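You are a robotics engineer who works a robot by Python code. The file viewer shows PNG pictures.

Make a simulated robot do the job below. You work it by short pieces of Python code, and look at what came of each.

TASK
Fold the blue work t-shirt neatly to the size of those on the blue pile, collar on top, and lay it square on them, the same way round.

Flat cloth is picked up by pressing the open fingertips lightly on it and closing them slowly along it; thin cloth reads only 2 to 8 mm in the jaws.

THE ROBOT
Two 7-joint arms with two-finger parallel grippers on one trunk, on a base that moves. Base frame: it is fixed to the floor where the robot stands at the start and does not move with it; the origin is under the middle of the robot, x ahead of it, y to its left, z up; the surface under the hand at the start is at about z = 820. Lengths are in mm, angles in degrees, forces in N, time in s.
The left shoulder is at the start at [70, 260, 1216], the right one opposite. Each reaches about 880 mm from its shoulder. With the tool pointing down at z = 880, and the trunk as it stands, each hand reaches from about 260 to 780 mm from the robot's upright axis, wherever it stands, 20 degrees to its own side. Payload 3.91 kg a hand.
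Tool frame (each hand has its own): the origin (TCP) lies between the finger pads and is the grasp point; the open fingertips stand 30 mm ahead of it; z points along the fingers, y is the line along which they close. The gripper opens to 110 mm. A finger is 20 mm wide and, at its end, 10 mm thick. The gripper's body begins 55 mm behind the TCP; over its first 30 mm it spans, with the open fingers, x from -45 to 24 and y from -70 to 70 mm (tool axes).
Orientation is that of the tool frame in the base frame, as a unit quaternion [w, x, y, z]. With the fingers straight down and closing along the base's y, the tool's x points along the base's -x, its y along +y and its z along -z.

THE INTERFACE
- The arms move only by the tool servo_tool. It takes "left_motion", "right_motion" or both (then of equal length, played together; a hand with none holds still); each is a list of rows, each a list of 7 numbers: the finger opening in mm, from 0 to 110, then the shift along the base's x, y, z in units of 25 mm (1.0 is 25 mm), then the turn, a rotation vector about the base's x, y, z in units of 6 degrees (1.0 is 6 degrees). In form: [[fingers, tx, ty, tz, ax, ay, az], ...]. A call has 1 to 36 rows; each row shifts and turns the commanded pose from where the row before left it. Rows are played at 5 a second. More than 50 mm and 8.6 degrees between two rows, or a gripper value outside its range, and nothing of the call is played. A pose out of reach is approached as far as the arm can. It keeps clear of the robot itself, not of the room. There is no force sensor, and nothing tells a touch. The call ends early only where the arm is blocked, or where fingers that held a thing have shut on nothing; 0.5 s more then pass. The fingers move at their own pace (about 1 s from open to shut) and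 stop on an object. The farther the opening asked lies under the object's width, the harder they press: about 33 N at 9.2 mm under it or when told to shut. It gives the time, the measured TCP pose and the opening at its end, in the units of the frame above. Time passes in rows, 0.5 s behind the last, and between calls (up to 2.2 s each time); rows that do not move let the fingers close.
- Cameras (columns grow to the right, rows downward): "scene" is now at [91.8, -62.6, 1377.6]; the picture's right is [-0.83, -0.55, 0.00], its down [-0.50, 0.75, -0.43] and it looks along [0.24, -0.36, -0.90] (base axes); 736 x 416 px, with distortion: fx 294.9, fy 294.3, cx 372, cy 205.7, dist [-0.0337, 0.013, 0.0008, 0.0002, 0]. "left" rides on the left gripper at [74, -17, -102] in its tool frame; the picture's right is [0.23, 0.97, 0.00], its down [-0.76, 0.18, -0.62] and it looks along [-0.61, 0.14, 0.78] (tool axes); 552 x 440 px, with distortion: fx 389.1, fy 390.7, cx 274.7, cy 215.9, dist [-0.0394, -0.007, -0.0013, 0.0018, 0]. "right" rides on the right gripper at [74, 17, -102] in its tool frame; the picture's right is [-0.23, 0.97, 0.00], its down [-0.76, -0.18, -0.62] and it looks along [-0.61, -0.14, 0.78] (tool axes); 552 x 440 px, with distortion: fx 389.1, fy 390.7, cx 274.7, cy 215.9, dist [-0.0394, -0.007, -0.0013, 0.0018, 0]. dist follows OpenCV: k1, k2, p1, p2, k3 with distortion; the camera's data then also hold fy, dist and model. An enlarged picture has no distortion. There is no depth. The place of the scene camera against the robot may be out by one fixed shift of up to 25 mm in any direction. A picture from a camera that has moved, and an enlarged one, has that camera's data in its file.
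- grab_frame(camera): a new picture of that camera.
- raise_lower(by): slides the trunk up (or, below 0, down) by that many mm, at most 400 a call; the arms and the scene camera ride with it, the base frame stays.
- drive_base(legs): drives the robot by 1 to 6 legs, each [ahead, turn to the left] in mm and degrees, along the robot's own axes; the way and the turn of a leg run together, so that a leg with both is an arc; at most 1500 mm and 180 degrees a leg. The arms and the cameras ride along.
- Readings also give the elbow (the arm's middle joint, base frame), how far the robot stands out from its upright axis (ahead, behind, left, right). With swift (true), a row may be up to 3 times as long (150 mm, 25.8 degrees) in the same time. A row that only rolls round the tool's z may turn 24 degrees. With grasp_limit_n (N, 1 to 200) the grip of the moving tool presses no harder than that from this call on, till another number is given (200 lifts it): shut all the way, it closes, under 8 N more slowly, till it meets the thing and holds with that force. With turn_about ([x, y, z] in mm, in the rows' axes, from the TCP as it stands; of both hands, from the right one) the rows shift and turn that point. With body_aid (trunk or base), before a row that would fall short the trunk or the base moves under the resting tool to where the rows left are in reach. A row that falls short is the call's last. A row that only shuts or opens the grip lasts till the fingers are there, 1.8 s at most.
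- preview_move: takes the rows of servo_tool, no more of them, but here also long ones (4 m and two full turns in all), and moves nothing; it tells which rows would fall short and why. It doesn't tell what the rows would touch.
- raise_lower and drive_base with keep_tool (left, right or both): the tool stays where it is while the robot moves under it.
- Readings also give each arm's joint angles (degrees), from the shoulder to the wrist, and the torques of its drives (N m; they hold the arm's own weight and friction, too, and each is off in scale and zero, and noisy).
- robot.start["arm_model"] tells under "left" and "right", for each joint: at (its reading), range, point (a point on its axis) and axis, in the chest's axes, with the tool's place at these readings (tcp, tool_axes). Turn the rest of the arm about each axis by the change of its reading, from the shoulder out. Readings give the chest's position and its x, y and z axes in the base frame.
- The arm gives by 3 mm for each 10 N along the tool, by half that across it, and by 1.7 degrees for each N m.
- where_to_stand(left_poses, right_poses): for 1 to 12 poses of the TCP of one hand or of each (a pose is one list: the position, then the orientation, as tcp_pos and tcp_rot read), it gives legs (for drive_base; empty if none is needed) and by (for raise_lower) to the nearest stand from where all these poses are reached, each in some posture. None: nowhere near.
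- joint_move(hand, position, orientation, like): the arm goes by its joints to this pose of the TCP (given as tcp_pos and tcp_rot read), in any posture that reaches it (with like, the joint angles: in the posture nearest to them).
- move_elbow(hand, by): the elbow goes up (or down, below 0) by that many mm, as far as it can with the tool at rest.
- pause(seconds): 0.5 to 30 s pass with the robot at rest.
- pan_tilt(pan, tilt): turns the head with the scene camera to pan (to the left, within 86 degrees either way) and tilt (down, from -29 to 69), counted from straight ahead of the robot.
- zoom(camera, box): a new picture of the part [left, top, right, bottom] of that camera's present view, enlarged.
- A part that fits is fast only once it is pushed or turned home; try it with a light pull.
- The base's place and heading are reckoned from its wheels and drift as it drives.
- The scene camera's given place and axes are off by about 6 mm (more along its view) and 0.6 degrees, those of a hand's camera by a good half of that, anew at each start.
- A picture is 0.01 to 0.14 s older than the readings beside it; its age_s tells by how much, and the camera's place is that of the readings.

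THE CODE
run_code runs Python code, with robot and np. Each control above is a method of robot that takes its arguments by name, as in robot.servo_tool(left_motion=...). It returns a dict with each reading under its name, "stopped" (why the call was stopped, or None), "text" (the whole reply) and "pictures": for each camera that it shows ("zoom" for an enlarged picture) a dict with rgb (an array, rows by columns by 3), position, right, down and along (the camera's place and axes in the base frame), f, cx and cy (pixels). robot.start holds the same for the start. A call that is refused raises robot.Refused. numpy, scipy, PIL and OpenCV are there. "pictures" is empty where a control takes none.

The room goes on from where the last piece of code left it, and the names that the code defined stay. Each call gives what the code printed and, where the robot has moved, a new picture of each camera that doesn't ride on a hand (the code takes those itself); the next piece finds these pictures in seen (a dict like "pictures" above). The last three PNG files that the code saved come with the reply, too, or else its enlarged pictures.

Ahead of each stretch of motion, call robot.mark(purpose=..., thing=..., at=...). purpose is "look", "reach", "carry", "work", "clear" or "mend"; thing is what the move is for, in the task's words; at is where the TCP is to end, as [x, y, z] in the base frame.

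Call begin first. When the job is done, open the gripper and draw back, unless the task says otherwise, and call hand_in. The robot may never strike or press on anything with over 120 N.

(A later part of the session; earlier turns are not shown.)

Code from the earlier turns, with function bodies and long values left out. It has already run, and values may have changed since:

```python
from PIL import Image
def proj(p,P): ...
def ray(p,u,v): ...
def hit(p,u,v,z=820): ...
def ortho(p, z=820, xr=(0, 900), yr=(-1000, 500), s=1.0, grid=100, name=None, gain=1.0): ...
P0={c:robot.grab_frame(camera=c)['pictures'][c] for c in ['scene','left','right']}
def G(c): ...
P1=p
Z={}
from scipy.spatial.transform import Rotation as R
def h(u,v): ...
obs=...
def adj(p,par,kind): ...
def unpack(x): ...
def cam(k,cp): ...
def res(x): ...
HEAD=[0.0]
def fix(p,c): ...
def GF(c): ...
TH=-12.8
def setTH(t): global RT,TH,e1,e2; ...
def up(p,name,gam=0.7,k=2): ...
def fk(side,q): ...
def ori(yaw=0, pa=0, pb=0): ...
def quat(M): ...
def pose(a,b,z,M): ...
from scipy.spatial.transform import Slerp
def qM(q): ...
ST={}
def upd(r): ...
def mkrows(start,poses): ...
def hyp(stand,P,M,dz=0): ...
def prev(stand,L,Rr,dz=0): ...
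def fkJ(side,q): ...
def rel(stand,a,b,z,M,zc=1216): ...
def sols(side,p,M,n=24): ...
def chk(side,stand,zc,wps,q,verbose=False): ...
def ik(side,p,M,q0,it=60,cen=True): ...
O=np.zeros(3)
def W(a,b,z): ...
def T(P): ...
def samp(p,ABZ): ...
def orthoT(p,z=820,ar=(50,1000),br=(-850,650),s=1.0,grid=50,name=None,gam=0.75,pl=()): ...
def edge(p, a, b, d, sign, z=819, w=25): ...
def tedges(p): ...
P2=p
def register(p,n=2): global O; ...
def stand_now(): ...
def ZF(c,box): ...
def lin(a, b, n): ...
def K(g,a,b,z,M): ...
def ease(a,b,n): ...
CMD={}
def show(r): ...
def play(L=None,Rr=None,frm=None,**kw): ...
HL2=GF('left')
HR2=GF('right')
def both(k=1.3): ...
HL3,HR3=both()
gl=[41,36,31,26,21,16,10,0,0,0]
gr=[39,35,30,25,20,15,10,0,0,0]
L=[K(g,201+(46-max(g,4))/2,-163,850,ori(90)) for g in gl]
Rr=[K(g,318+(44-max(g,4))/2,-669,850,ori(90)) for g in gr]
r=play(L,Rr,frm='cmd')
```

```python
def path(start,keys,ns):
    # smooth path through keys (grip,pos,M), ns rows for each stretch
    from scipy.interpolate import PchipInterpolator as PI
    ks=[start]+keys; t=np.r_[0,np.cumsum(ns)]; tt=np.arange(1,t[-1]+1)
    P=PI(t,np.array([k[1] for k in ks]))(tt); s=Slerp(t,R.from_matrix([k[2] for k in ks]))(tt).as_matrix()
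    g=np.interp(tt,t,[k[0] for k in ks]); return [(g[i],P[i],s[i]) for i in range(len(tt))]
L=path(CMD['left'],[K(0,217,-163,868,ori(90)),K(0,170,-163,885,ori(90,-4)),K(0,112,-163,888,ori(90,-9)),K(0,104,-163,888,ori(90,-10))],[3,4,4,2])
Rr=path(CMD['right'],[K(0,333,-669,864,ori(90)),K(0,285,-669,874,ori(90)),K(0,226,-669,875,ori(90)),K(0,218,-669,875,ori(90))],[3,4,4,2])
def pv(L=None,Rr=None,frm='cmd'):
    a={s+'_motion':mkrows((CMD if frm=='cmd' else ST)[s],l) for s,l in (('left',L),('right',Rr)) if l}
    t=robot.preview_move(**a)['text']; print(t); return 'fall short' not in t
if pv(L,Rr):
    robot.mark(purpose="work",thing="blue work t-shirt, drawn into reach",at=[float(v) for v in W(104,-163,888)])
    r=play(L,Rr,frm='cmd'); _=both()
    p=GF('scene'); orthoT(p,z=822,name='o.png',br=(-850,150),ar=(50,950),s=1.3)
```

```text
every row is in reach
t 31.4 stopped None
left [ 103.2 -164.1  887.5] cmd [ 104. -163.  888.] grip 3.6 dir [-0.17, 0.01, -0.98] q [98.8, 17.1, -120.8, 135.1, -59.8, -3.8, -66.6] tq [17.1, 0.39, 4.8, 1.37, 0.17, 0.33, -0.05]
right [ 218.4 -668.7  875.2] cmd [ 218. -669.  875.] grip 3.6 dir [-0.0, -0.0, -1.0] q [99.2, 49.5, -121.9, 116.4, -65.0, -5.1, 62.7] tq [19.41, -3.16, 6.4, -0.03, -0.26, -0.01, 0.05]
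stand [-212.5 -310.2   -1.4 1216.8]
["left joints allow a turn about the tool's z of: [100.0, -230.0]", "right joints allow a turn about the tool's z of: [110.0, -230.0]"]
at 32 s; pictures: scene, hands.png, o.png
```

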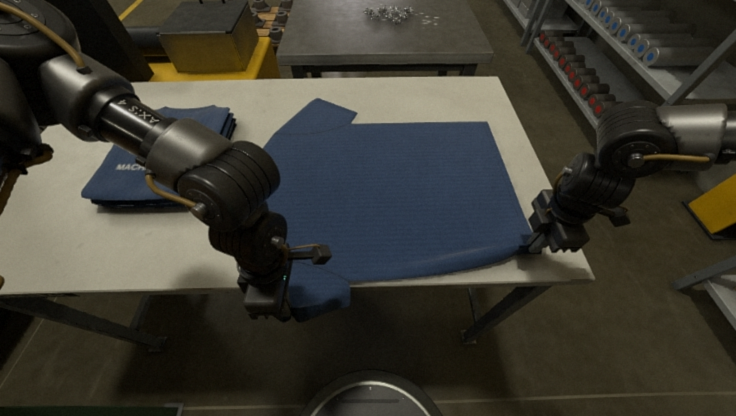

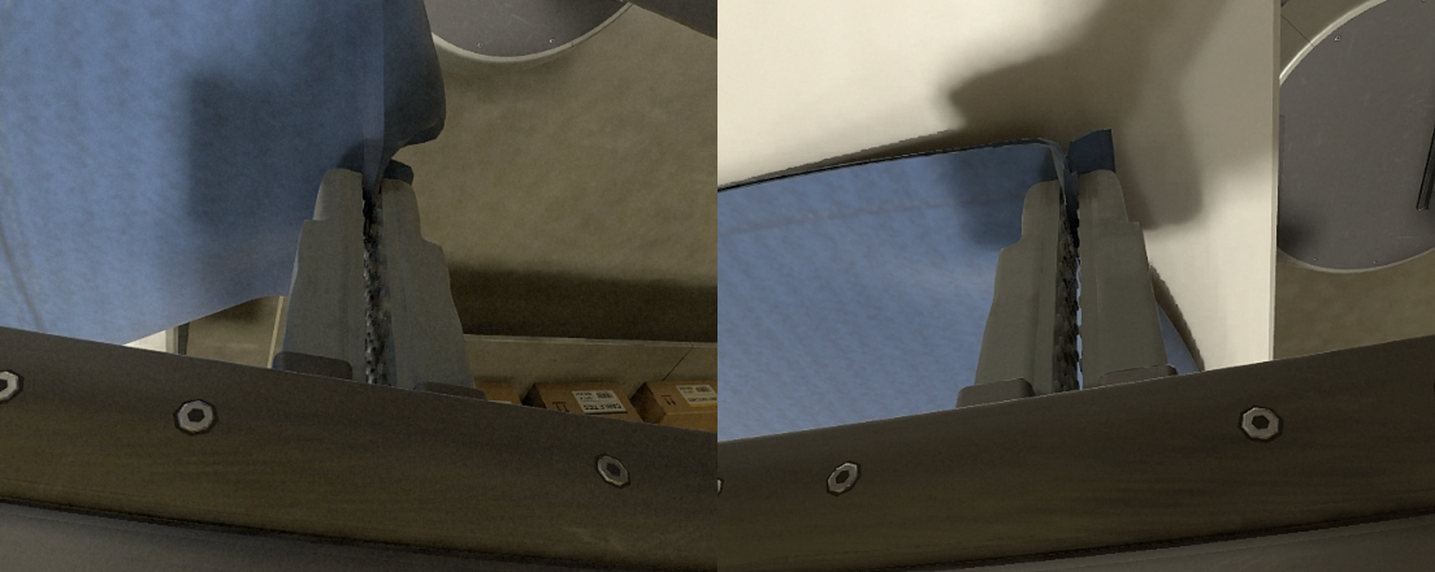

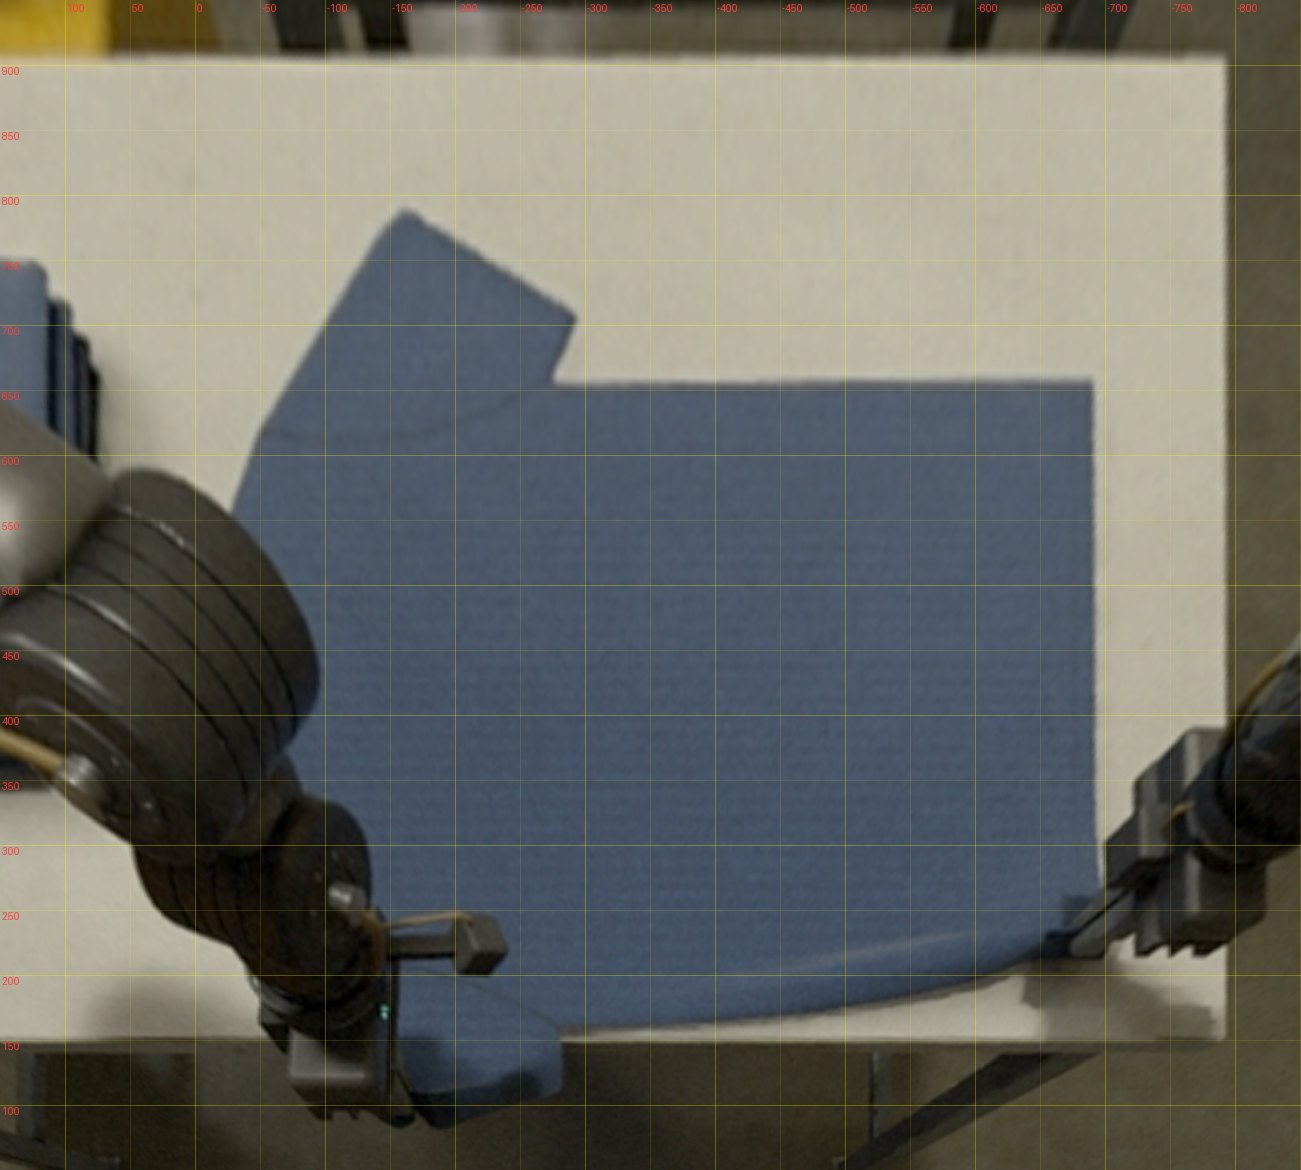

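```python
def F(g,a,b,z,M): return (g,W(a,b,z)-30*M[:,2],M)   # pose by the fingertips
def tip(s): return T(ST[s][1]+30*ST[s][2][:,2])
af=265.5; n=20; L=[];Rr=[]
ts=np.arange(1,n+1)/n; ts=0.5*ts+0.5*(3*ts**2-2*ts**3)
for t in ts:
    th=np.radians(11+(174-11)*t); rl=169-7*t
    L.append(F(0,af-rl*np.cos(th),-163,826+(rl-12*np.sin(th)**2)*np.sin(th),ori(90,np.interp(t,[0,.5,.8,1],[-10,-20,-14,-8]))))
    th=np.radians(22+(163-22)*t); rr=51-2*t
    Rr.append(F(0,af-rr*np.cos(th),-669,826+rr*np.sin(th),ori(90,-32*t)))
if pv(L,Rr):
    robot.mark(purpose="work",thing="near side of the blue work t-shirt, folded in",at=[float(v) for v in L[-1][1]])
    r=play(L,Rr,frm='cmd'); _=both()
    p=GF('scene'); orthoT(p,z=824,name='o.png',br=(-850,150),ar=(100,850),s=1.3)
    up(ZF('scene',[220,110,560,300]),'z.png')
```

```text
right hand would fall short: row 20 (row 20: joint 3, 5 at its end (1 is at the shoulder); short by 6.0 mm and 1.0 degrees; another posture of the arm reaches the last pose; with body_aid the robot looks for a place from which the rows are in reach)
at 32 s; pictures: scene
```

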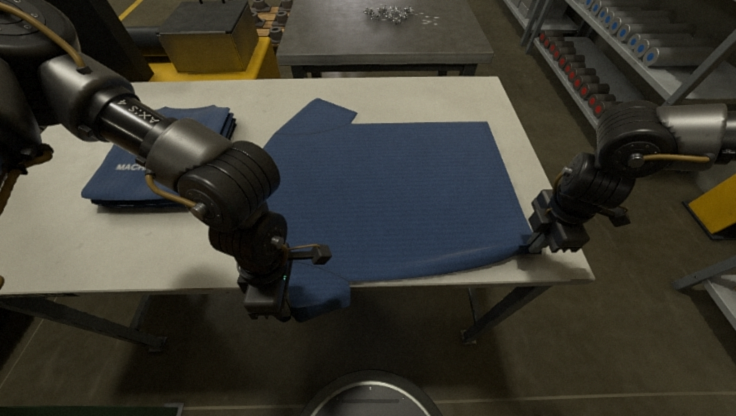

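```python
Rr=[]
for t in ts:
    th=np.radians(22+(163-22)*t); rr=51-2*t
    Rr.append(F(0,af-rr*np.cos(th),-669,826+rr*np.sin(th),ori(90,-24*t)))
if pv(L,Rr):
    robot.mark(purpose="work",thing="near side of the blue work t-shirt, folded in",at=[float(v) for v in L[-1][1]])
    r=play(L,Rr,frm='cmd'); _=both()
    p=GF('scene'); orthoT(p,z=824,name='o.png',br=(-850,150),ar=(100,850),s=1.3)
    up(ZF('scene',[220,110,560,300]),'z.png')
```

```text
every row is in reach
t 36.2 stopped None
left [ 430.3 -163.2  872.2] cmd [ 430.8 -163.   872.6] grip 3.6 dir [-0.14, -0.0, -0.99] q [92.9, 0.1, -132.6, 45.4, -64.6, 37.0, -128.7] tq [25.51, -0.25, 2.63, -3.24, -0.11, -0.03, 0.02]
right [ 324.5 -668.6  868.1] cmd [ 324.6 -669.   867.7] grip 3.6 dir [-0.41, 0.0, -0.91] q [93.4, 21.3, -131.7, 58.4, -77.9, 37.1, 30.5] tq [26.36, -1.61, 3.86, -2.69, -0.88, 0.26, 0.0]
stand [-212.6 -310.3   -1.4 1216.4]
["left joints allow a turn about the tool's z of: [50.0, -320.0]", "right joints allow a turn about the tool's z of: [140.0, -210.0]"]
at 37 s; pictures: scene, hands.png, o.png, z.png
```

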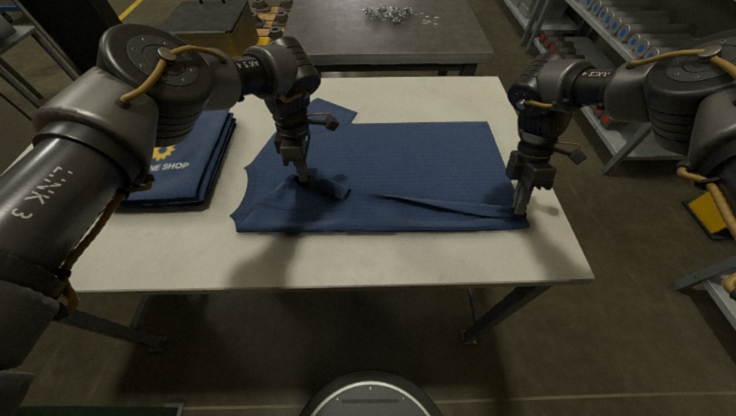

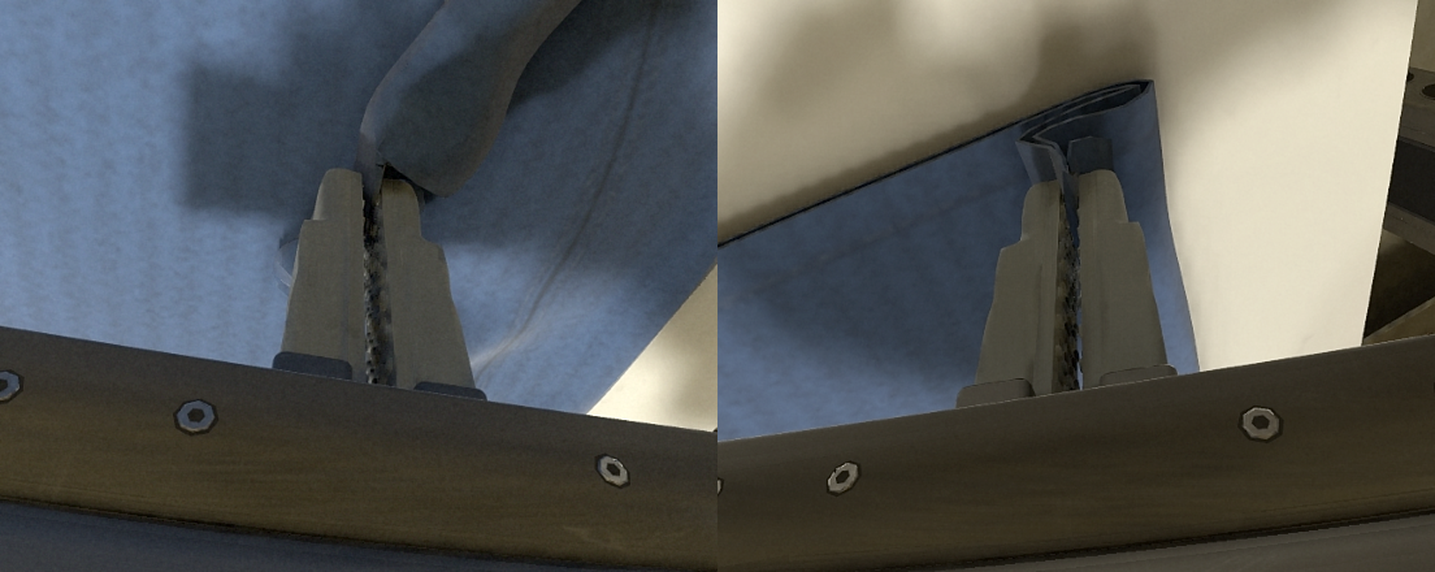

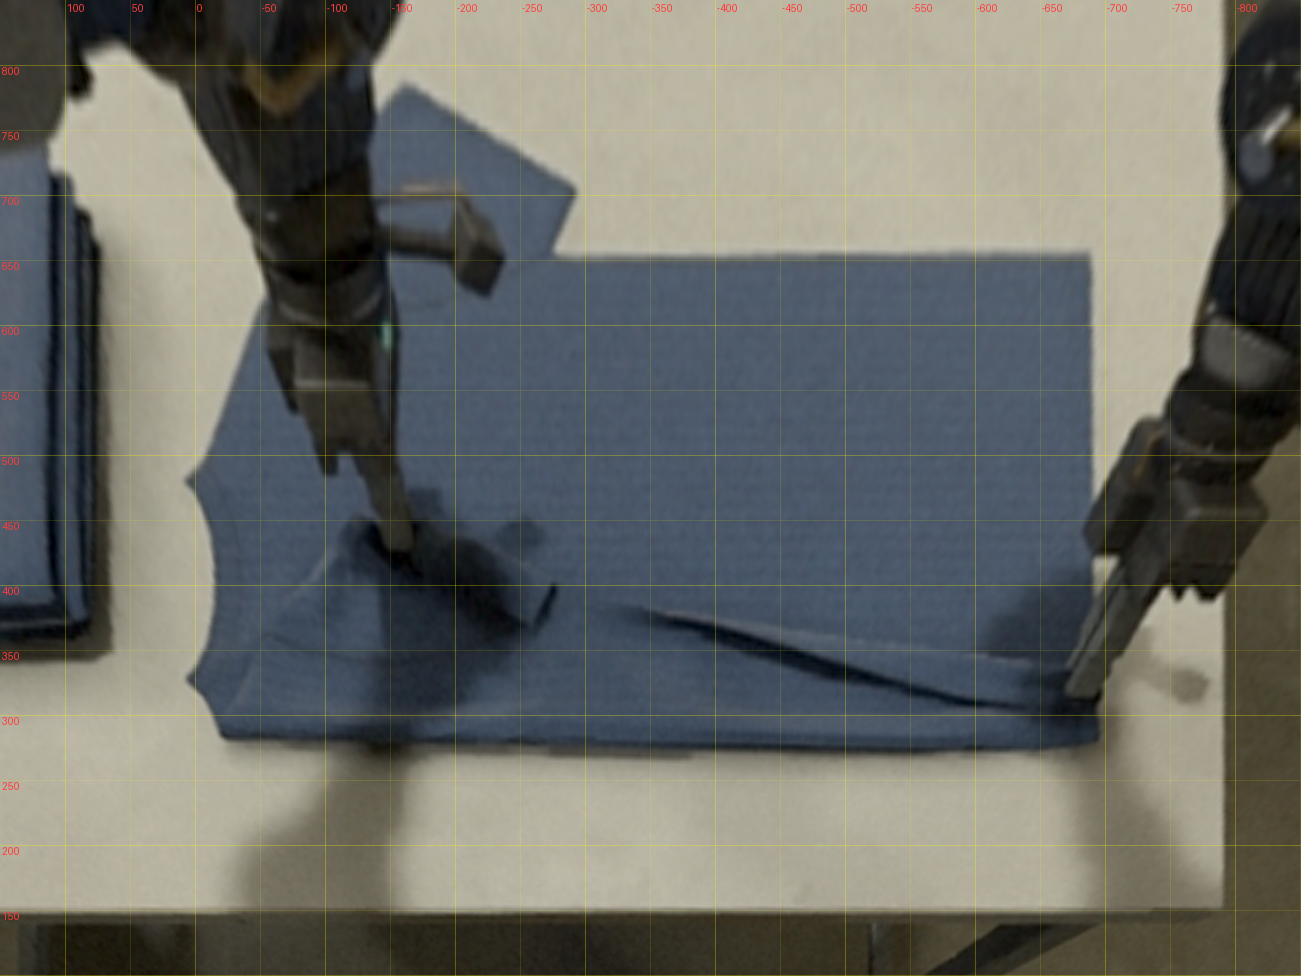

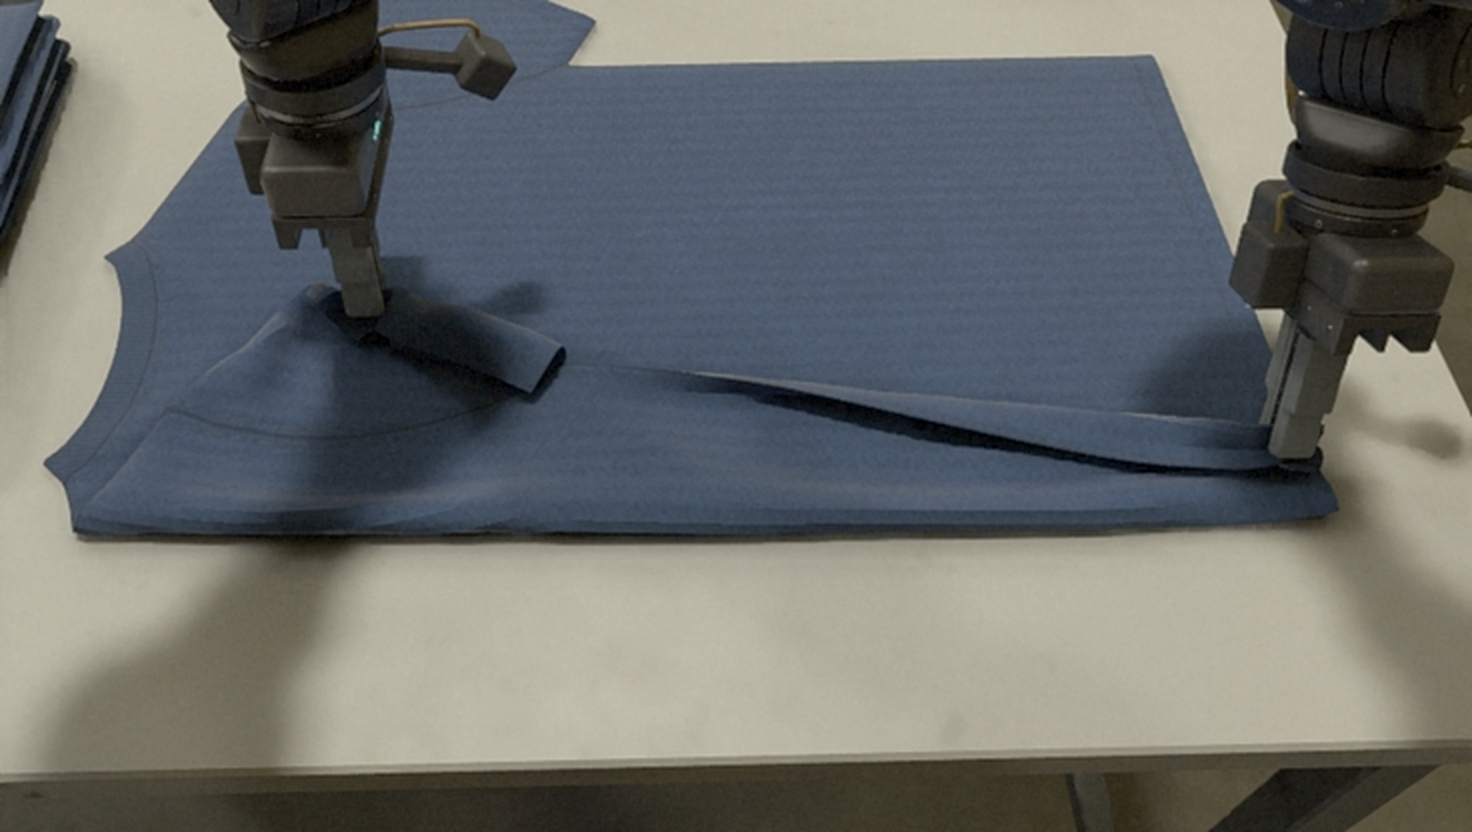

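```python
def toT(p,O_,th):
    Rm=R.from_euler('z',th,degrees=True).as_matrix(); q=dict(p)
    q['position']=(p['position']-O_)@Rm
    for k in ('right','down','along'): q[k]=p[k]@Rm
    return q
def fromT(p):
    q=dict(p); q['position']=O+RT@p['position']
    for k in ('right','down','along'): q[k]=RT@p[k]
    return q
Onow,THnow=O.copy(),TH
HEAD[0]=0; O=np.zeros(3); setTH(-12.5)
s0=fix(P0['scene'],'scene'); s1=fix(P1,'scene')
register(s0); Oa,THa=O.copy(),TH
register(s1); Ob,THb=O.copy(),TH
old={'s0':toT(s0,Ob,THb),'zp':toT(fix(Z['pile'],'scene'),Ob,THb),'l0':toT(fix(P0['left'],'left'),Ob,THb)}
O=Onow; setTH(THnow); HEAD[0]=-13.4
P2T=toT(P2,O,TH)
def tri(l):
    A=np.zeros((3,3));b=np.zeros(3)
    for p,uv in l:
        d=ray(p,*uv); Mx=np.eye(3)-np.outer(d,d); A+=Mx; b+=Mx@p['position']
    X=np.linalg.solve(A,b); return X,[np.round(np.linalg.norm(proj(p,X)-uv),1) for p,uv in l]
new={'F':h(324,300),'G1':h(331,213),'G2':h(427,210),'M':h(231,340)}
for n_ in new: print(n_,tri([(old[k],obs[n_][k]) for k in ('s0','zp','l0')]+[(P2T,new[n_])]))
zz=ZF('scene',[225,150,400,250]); orthoT(zz,z=828,ar=(240,520),br=(-330,30),s=3,grid=10,name='a.png')
hr=GF('right'); orthoT(hr,z=828,ar=(240,400),br=(-730,-570),s=5,grid=10,name='b.png')
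orthoT(fromT(old['l0']),z=864,ar=(330,740),br=(40,400),s=2.5,grid=10,name='c.png')
```

```text
reg [-0.4 -5.5  0. ] -12.25 22 10 3 med 0.23
reg [ 0.2 -5.6  0. ] -12.38 21 0 11 med 0.48
F (array([506.1, 212.5, 869.7]), [np.float64(0.5), np.float64(0.6), np.float64(0.3), np.float64(0.4)])
G1 (array([711.3, 291.3, 855.7]), [np.float64(0.5), np.float64(0.9), np.float64(0.9), np.float64(0.4)])
G2 (array([711.4, 141.5, 858.2]), [np.float64(0.2), np.float64(0.7), np.float64(0.2), np.float64(0.2)])
M (array([438.8, 301. , 871.7]), [np.float64(0.3), np.float64(1.3), np.float64(1.0), np.float64(0.4)])
at 37 s; pictures: a.png, b.png, c.png
```

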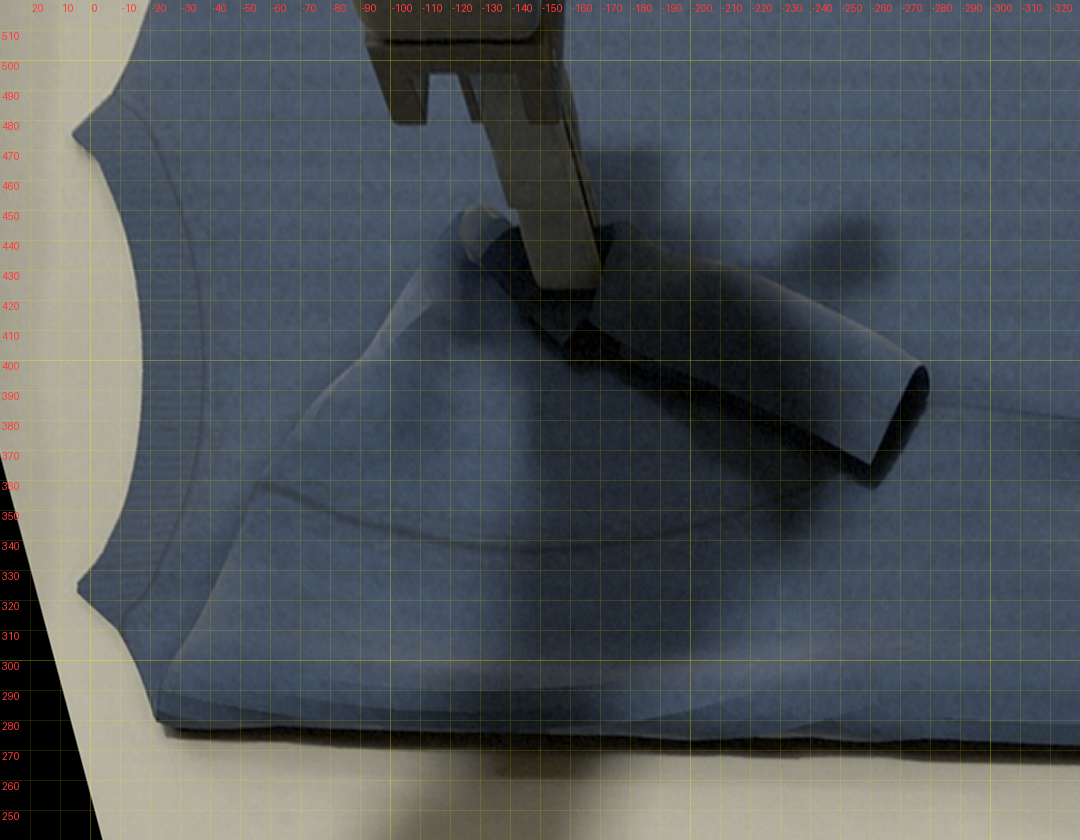

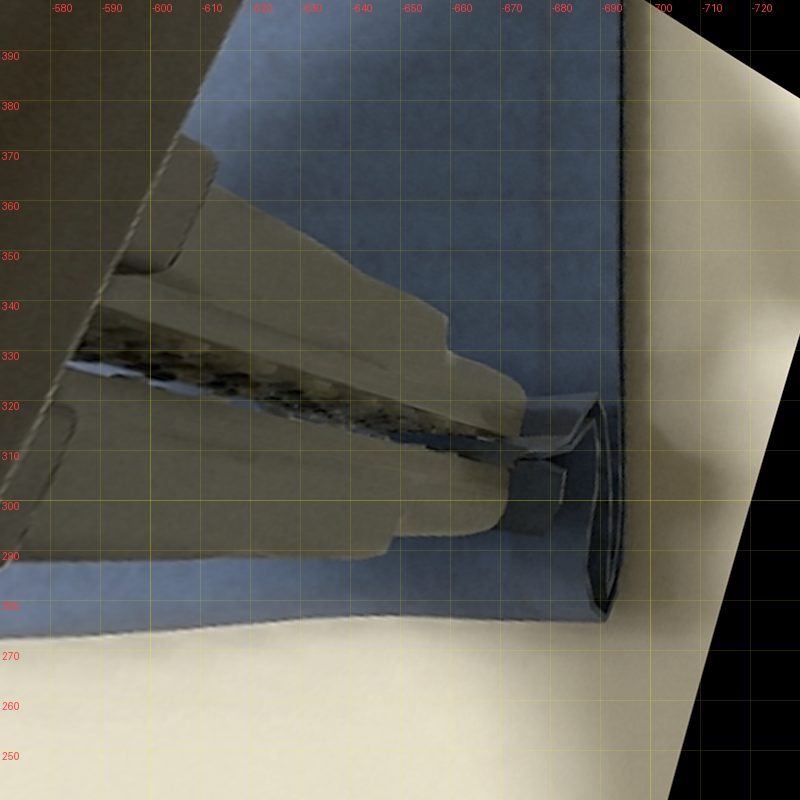

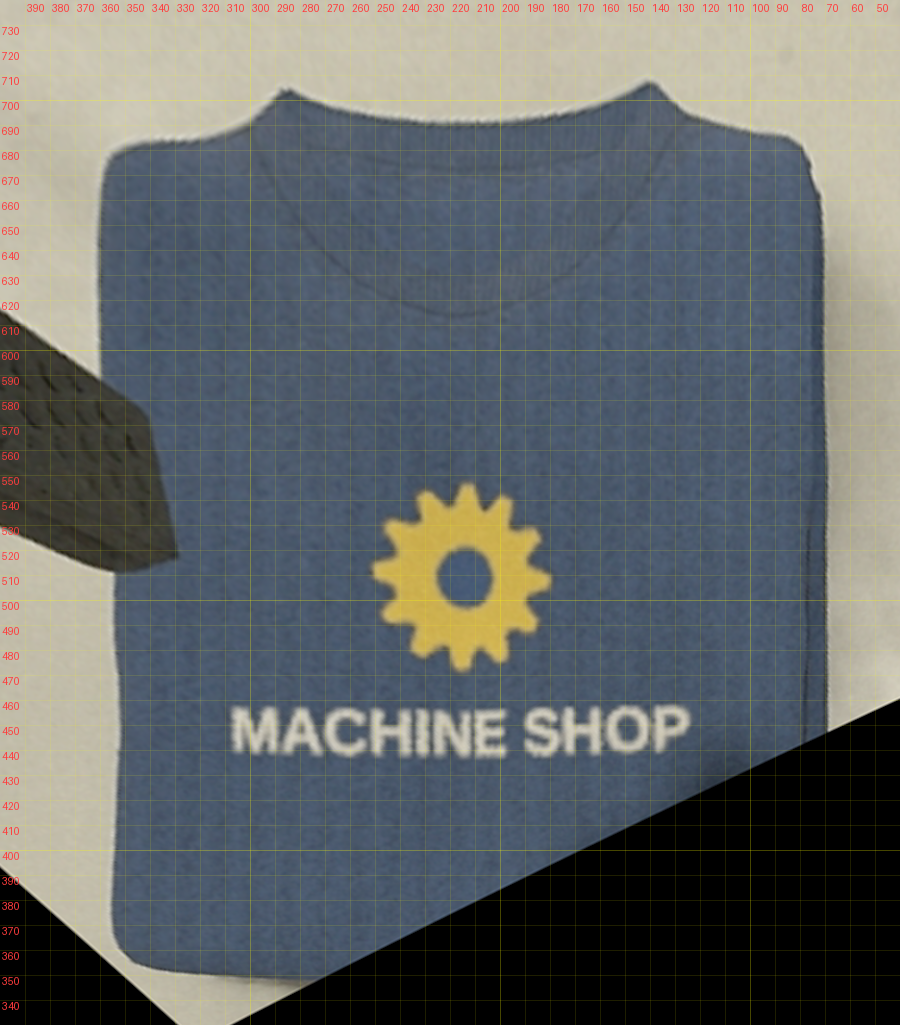

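```python
L=path(CMD['left'],[F(0,410,-163,840,ori(90,-8))],[4]); Rr=path(CMD['right'],[F(0,299,-669,839,ori(90,-24))],[4])
for g in (14,28,42,56,70):
    L.append(F(g,410+g*0.42,-163,840,ori(90,-8+6*g/70)))
    pa=-24+14*g/70
    Rr.append(F(g,299+g*0.42,-669,839+g/2*np.sin(np.radians(-pa)),ori(90,pa)))
if pv(L,Rr):
    r=play(L,Rr,frm='cmd'); _=both()
    p=GF('scene'); orthoT(p,z=824,name='o.png',br=(-850,150),ar=(100,850),s=1.3)
    up(ZF('scene',[220,110,560,300]),'z.png')
```

```text
every row is in reach
t 38.8 stopped None
left [ 439.2 -163.1  869.8] cmd [ 440.4 -163.   870. ] grip 69.9 dir [-0.04, 0.0, -1.0] q [93.6, 3.8, -128.3, 52.7, -61.6, 26.7, -124.6] tq [25.73, -0.63, 3.69, -3.18, 0.03, 0.06, -0.04]
right [ 334.  -668.9  874.5] cmd [ 333.6 -669.   874.6] grip 69.9 dir [-0.18, -0.0, -0.98] q [96.3, 32.0, -122.7, 76.9, -70.0, 18.5, 43.0] tq [25.89, -1.24, 6.4, -0.79, -0.36, -0.05, 0.05]
stand [-212.4 -310.5   -1.4 1216.4]
["left joints allow a turn about the tool's z of: [60.0, -310.0]", "right joints allow a turn about the tool's z of: [130.0, -220.0]"]
at 39 s; pictures: scene, hands.png, o.png, z.png
```

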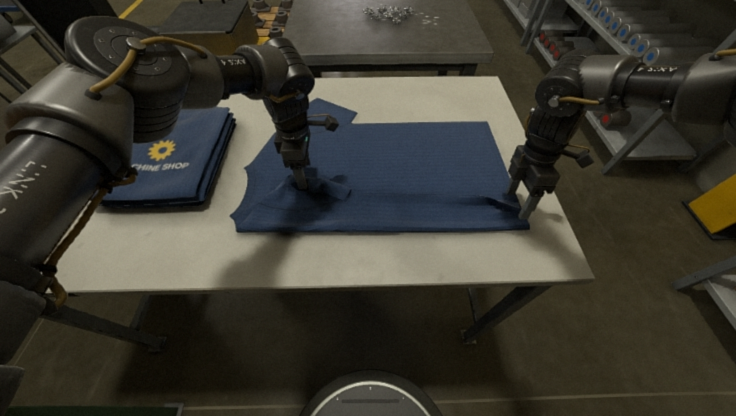

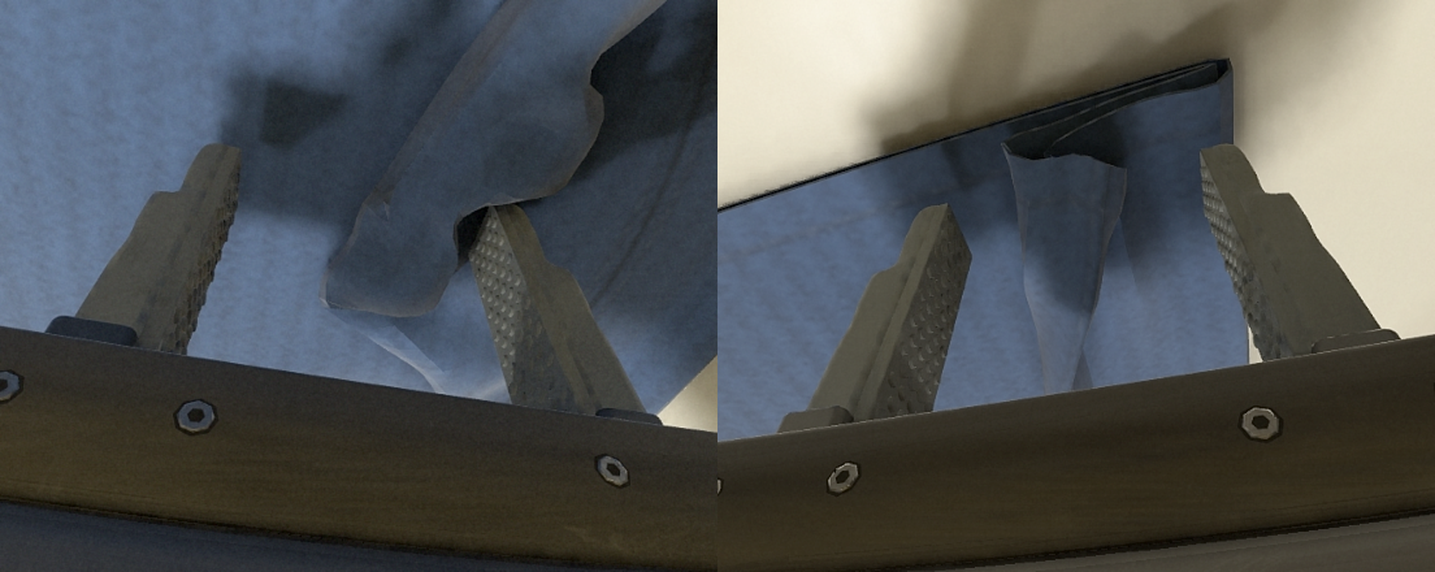

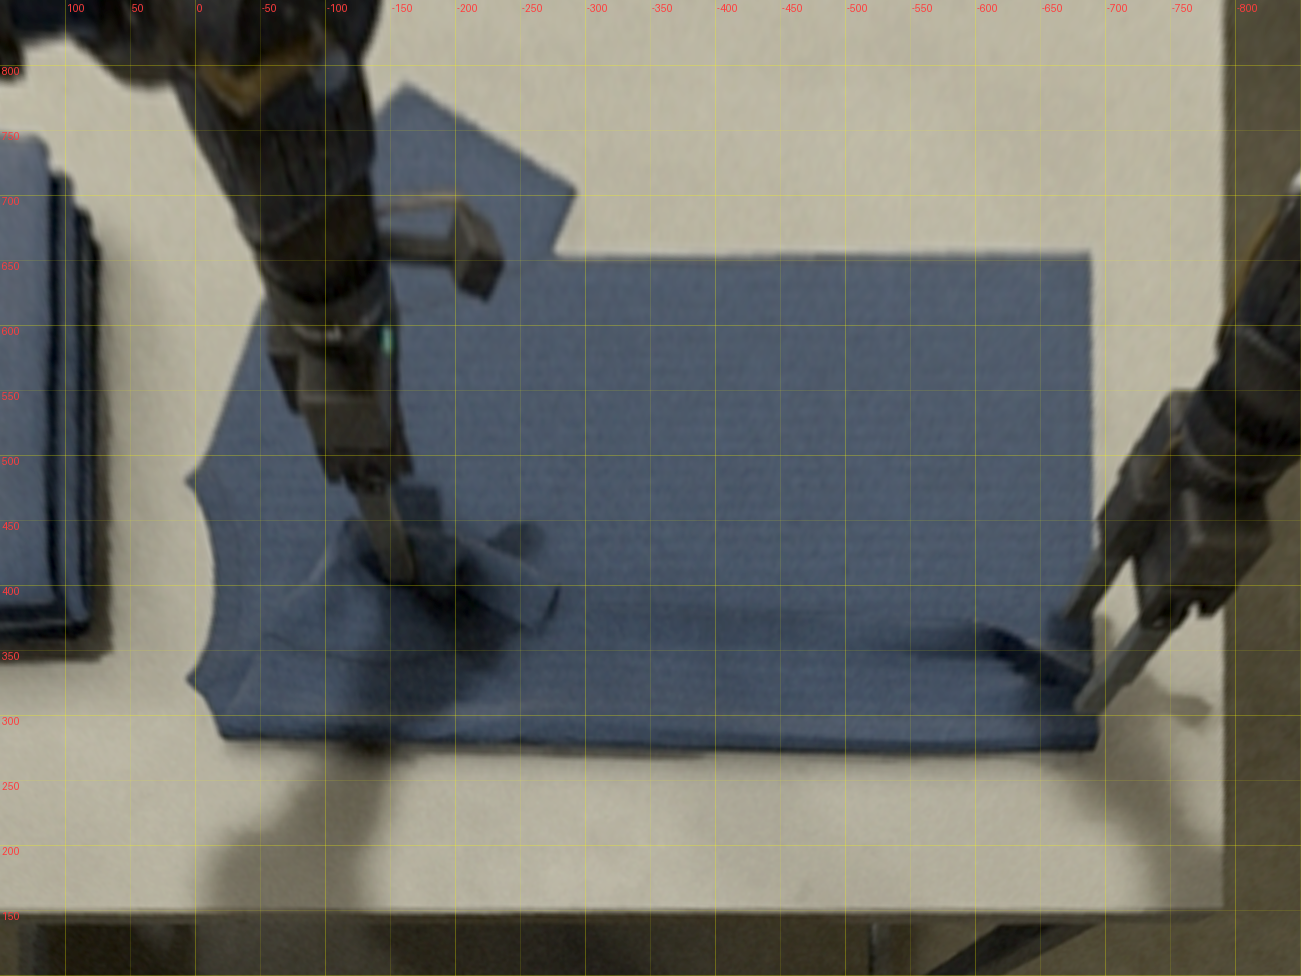

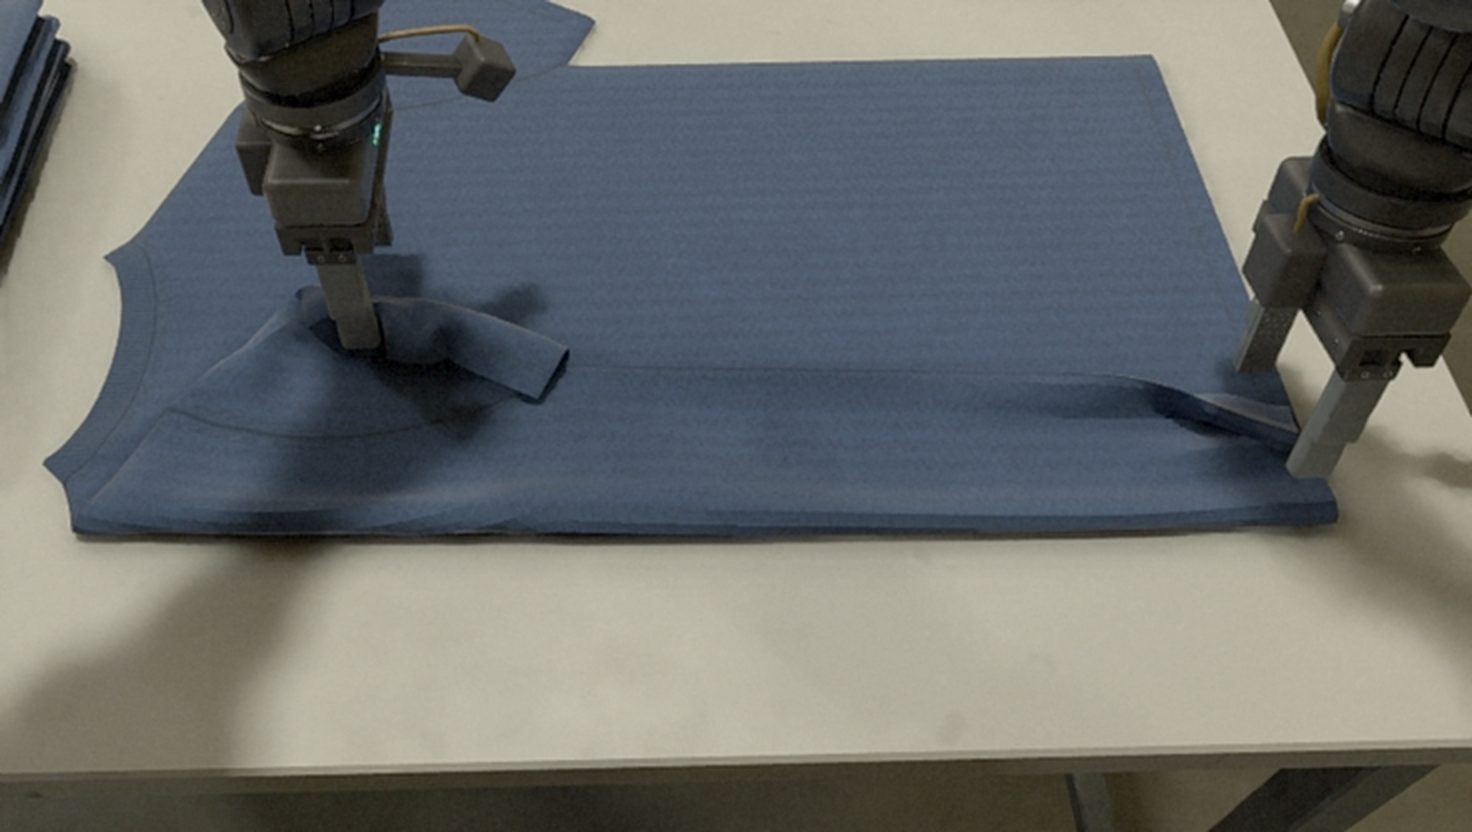

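```python
a,b=both()
zz=ZF('scene',[255,160,385,235]); up(zz,'z.png',0.55)
orthoT(zz,z=834,ar=(320,500),br=(-310,-60),s=4,grid=10,name='a.png',gam=0.55)
```

```text
at 39 s; pictures: hands.png, z.png, a.png
```

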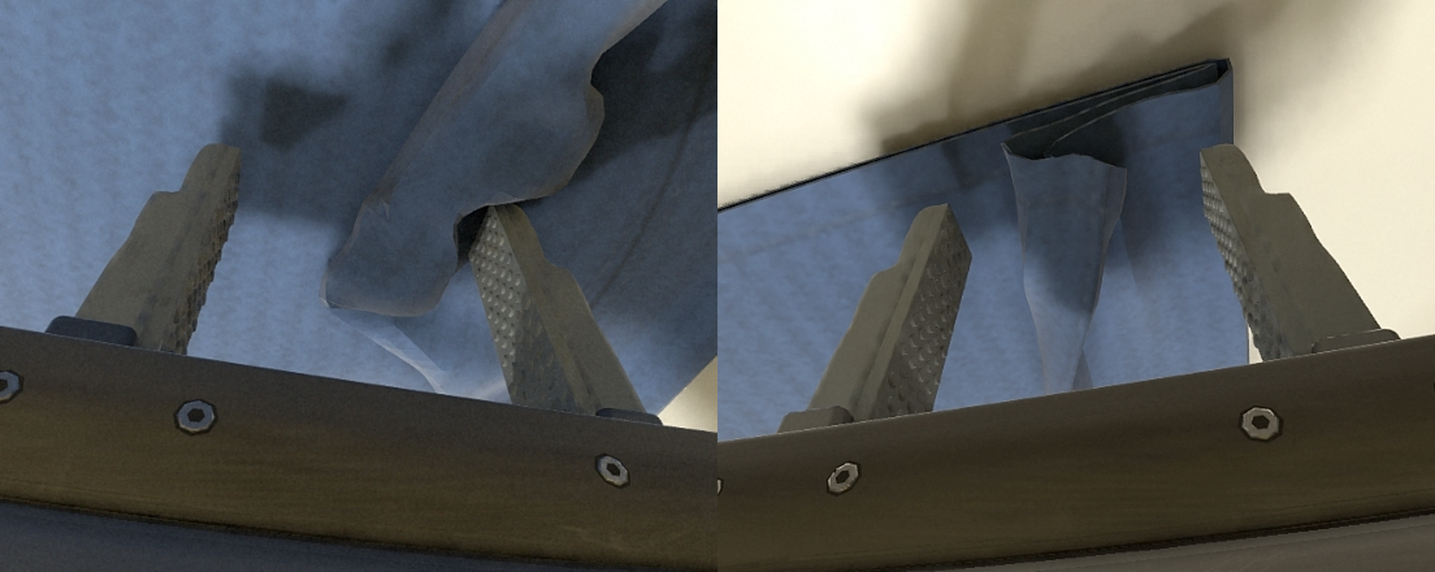

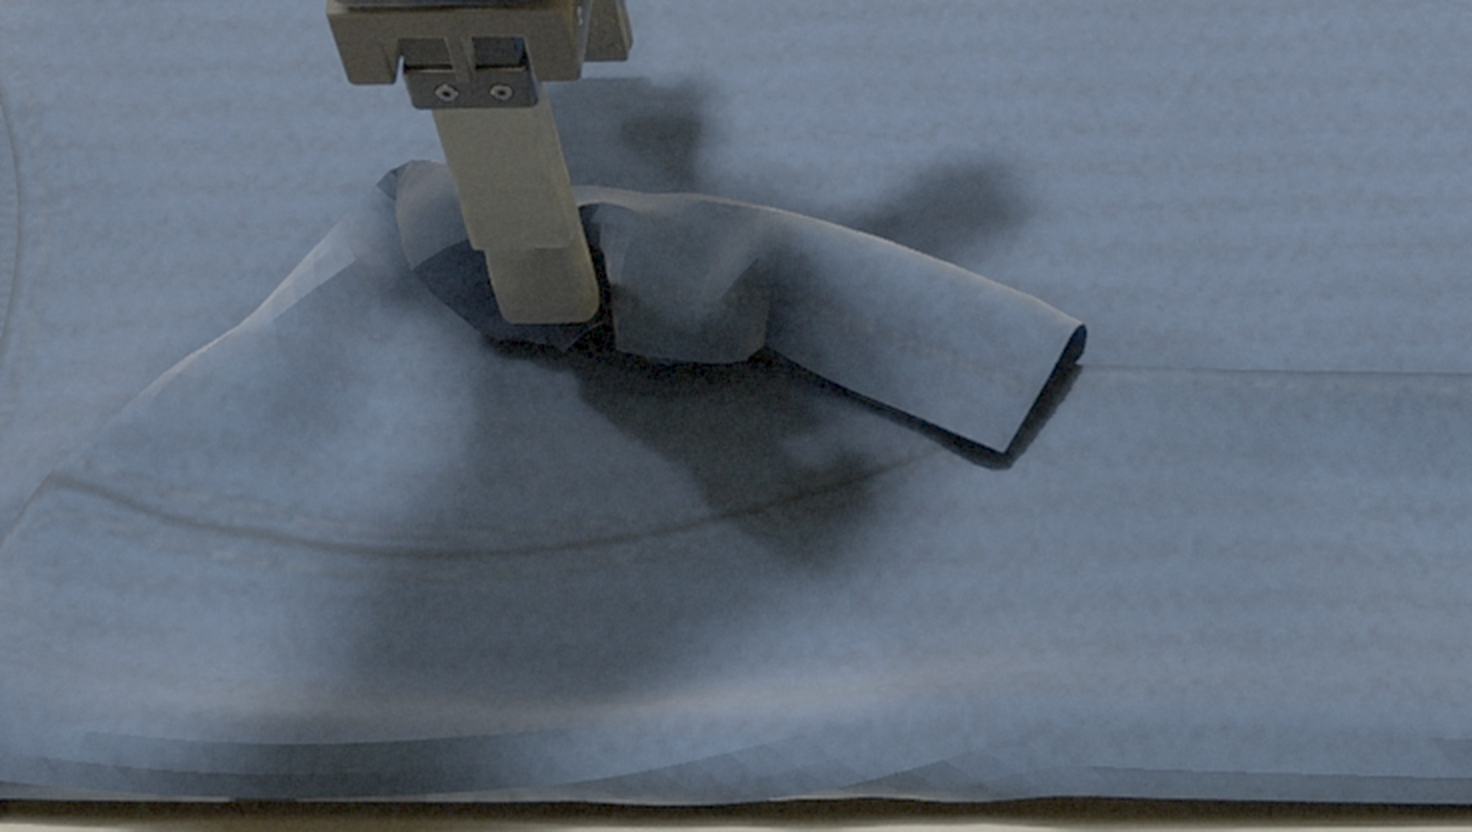

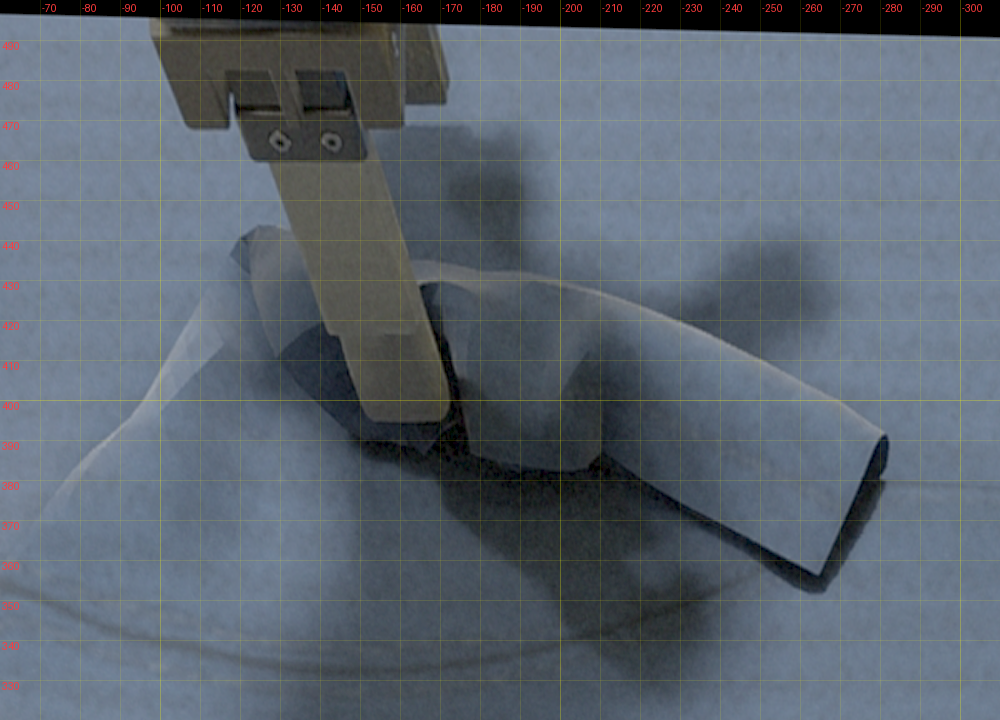

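```python
def Ff(g,a,b,z,M,side):
    # pose by the pad edge of the finger that lies towards 'side' (a vector in table axes)
    y=M[:,1]*np.sign(M[:,1]@(RT@np.array(side,float))); return (g,W(a,b,z)-30*M[:,2]-y*g/2,M)
N=(-1,0,0)
L=path(CMD['left'],[Ff(68,418,-167,833,ori(90,3),N),Ff(64,455,-182,830,ori(90,9),N),Ff(60,490,-195,831,ori(90,14),N),Ff(60,500,-198,880,ori(90,14),N)],[3,4,4,3])
Rr=path(CMD['right'],[Ff(70,310,-669,834,ori(90,-4),N),Ff(66,345,-669,831,ori(90,4),N),Ff(60,385,-669,831,ori(90,8),N),Ff(60,400,-669,880,ori(90,8),N)],[3,4,4,3])
if pv(L,Rr):
    robot.mark(purpose="work",thing="cuff and side edge of the blue work t-shirt, stroked flat",at=[float(v) for v in L[-1][1]])
    r=play(L,Rr,frm='cmd'); _=both()
    p=GF('scene'); orthoT(p,z=824,name='o.png',br=(-850,150),ar=(100,850),s=1.3)
    up(ZF('scene',[220,110,560,300]),'z.png',0.6)
```

```text
every row is in reach
t 42.2 stopped None
left [ 520.4 -198.1  916.1] cmd [ 521.9 -198.   916.4] grip 60.2 dir [0.24, 0.0, -0.97] q [95.3, -2.8, -130.2, 41.0, -55.6, 21.9, -124.6] tq [25.93, -0.09, 2.43, -4.16, 0.28, -0.17, 0.0]
right [ 425.3 -668.8  914.6] cmd [ 425.5 -669.   913.9] grip 61.2 dir [0.14, -0.0, -0.99] q [99.3, 31.7, -120.4, 72.1, -61.7, 10.0, 41.4] tq [26.04, -2.38, 6.02, -1.94, -0.01, -0.1, 0.0]
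stand [-212.6 -310.1   -1.4 1215.2]
["left joints allow a turn about the tool's z of: [60.0, -360.0]", "right joints allow a turn about the tool's z of: [140.0, -220.0]"]
at 42 s; pictures: scene, hands.png, o.png, z.png
```

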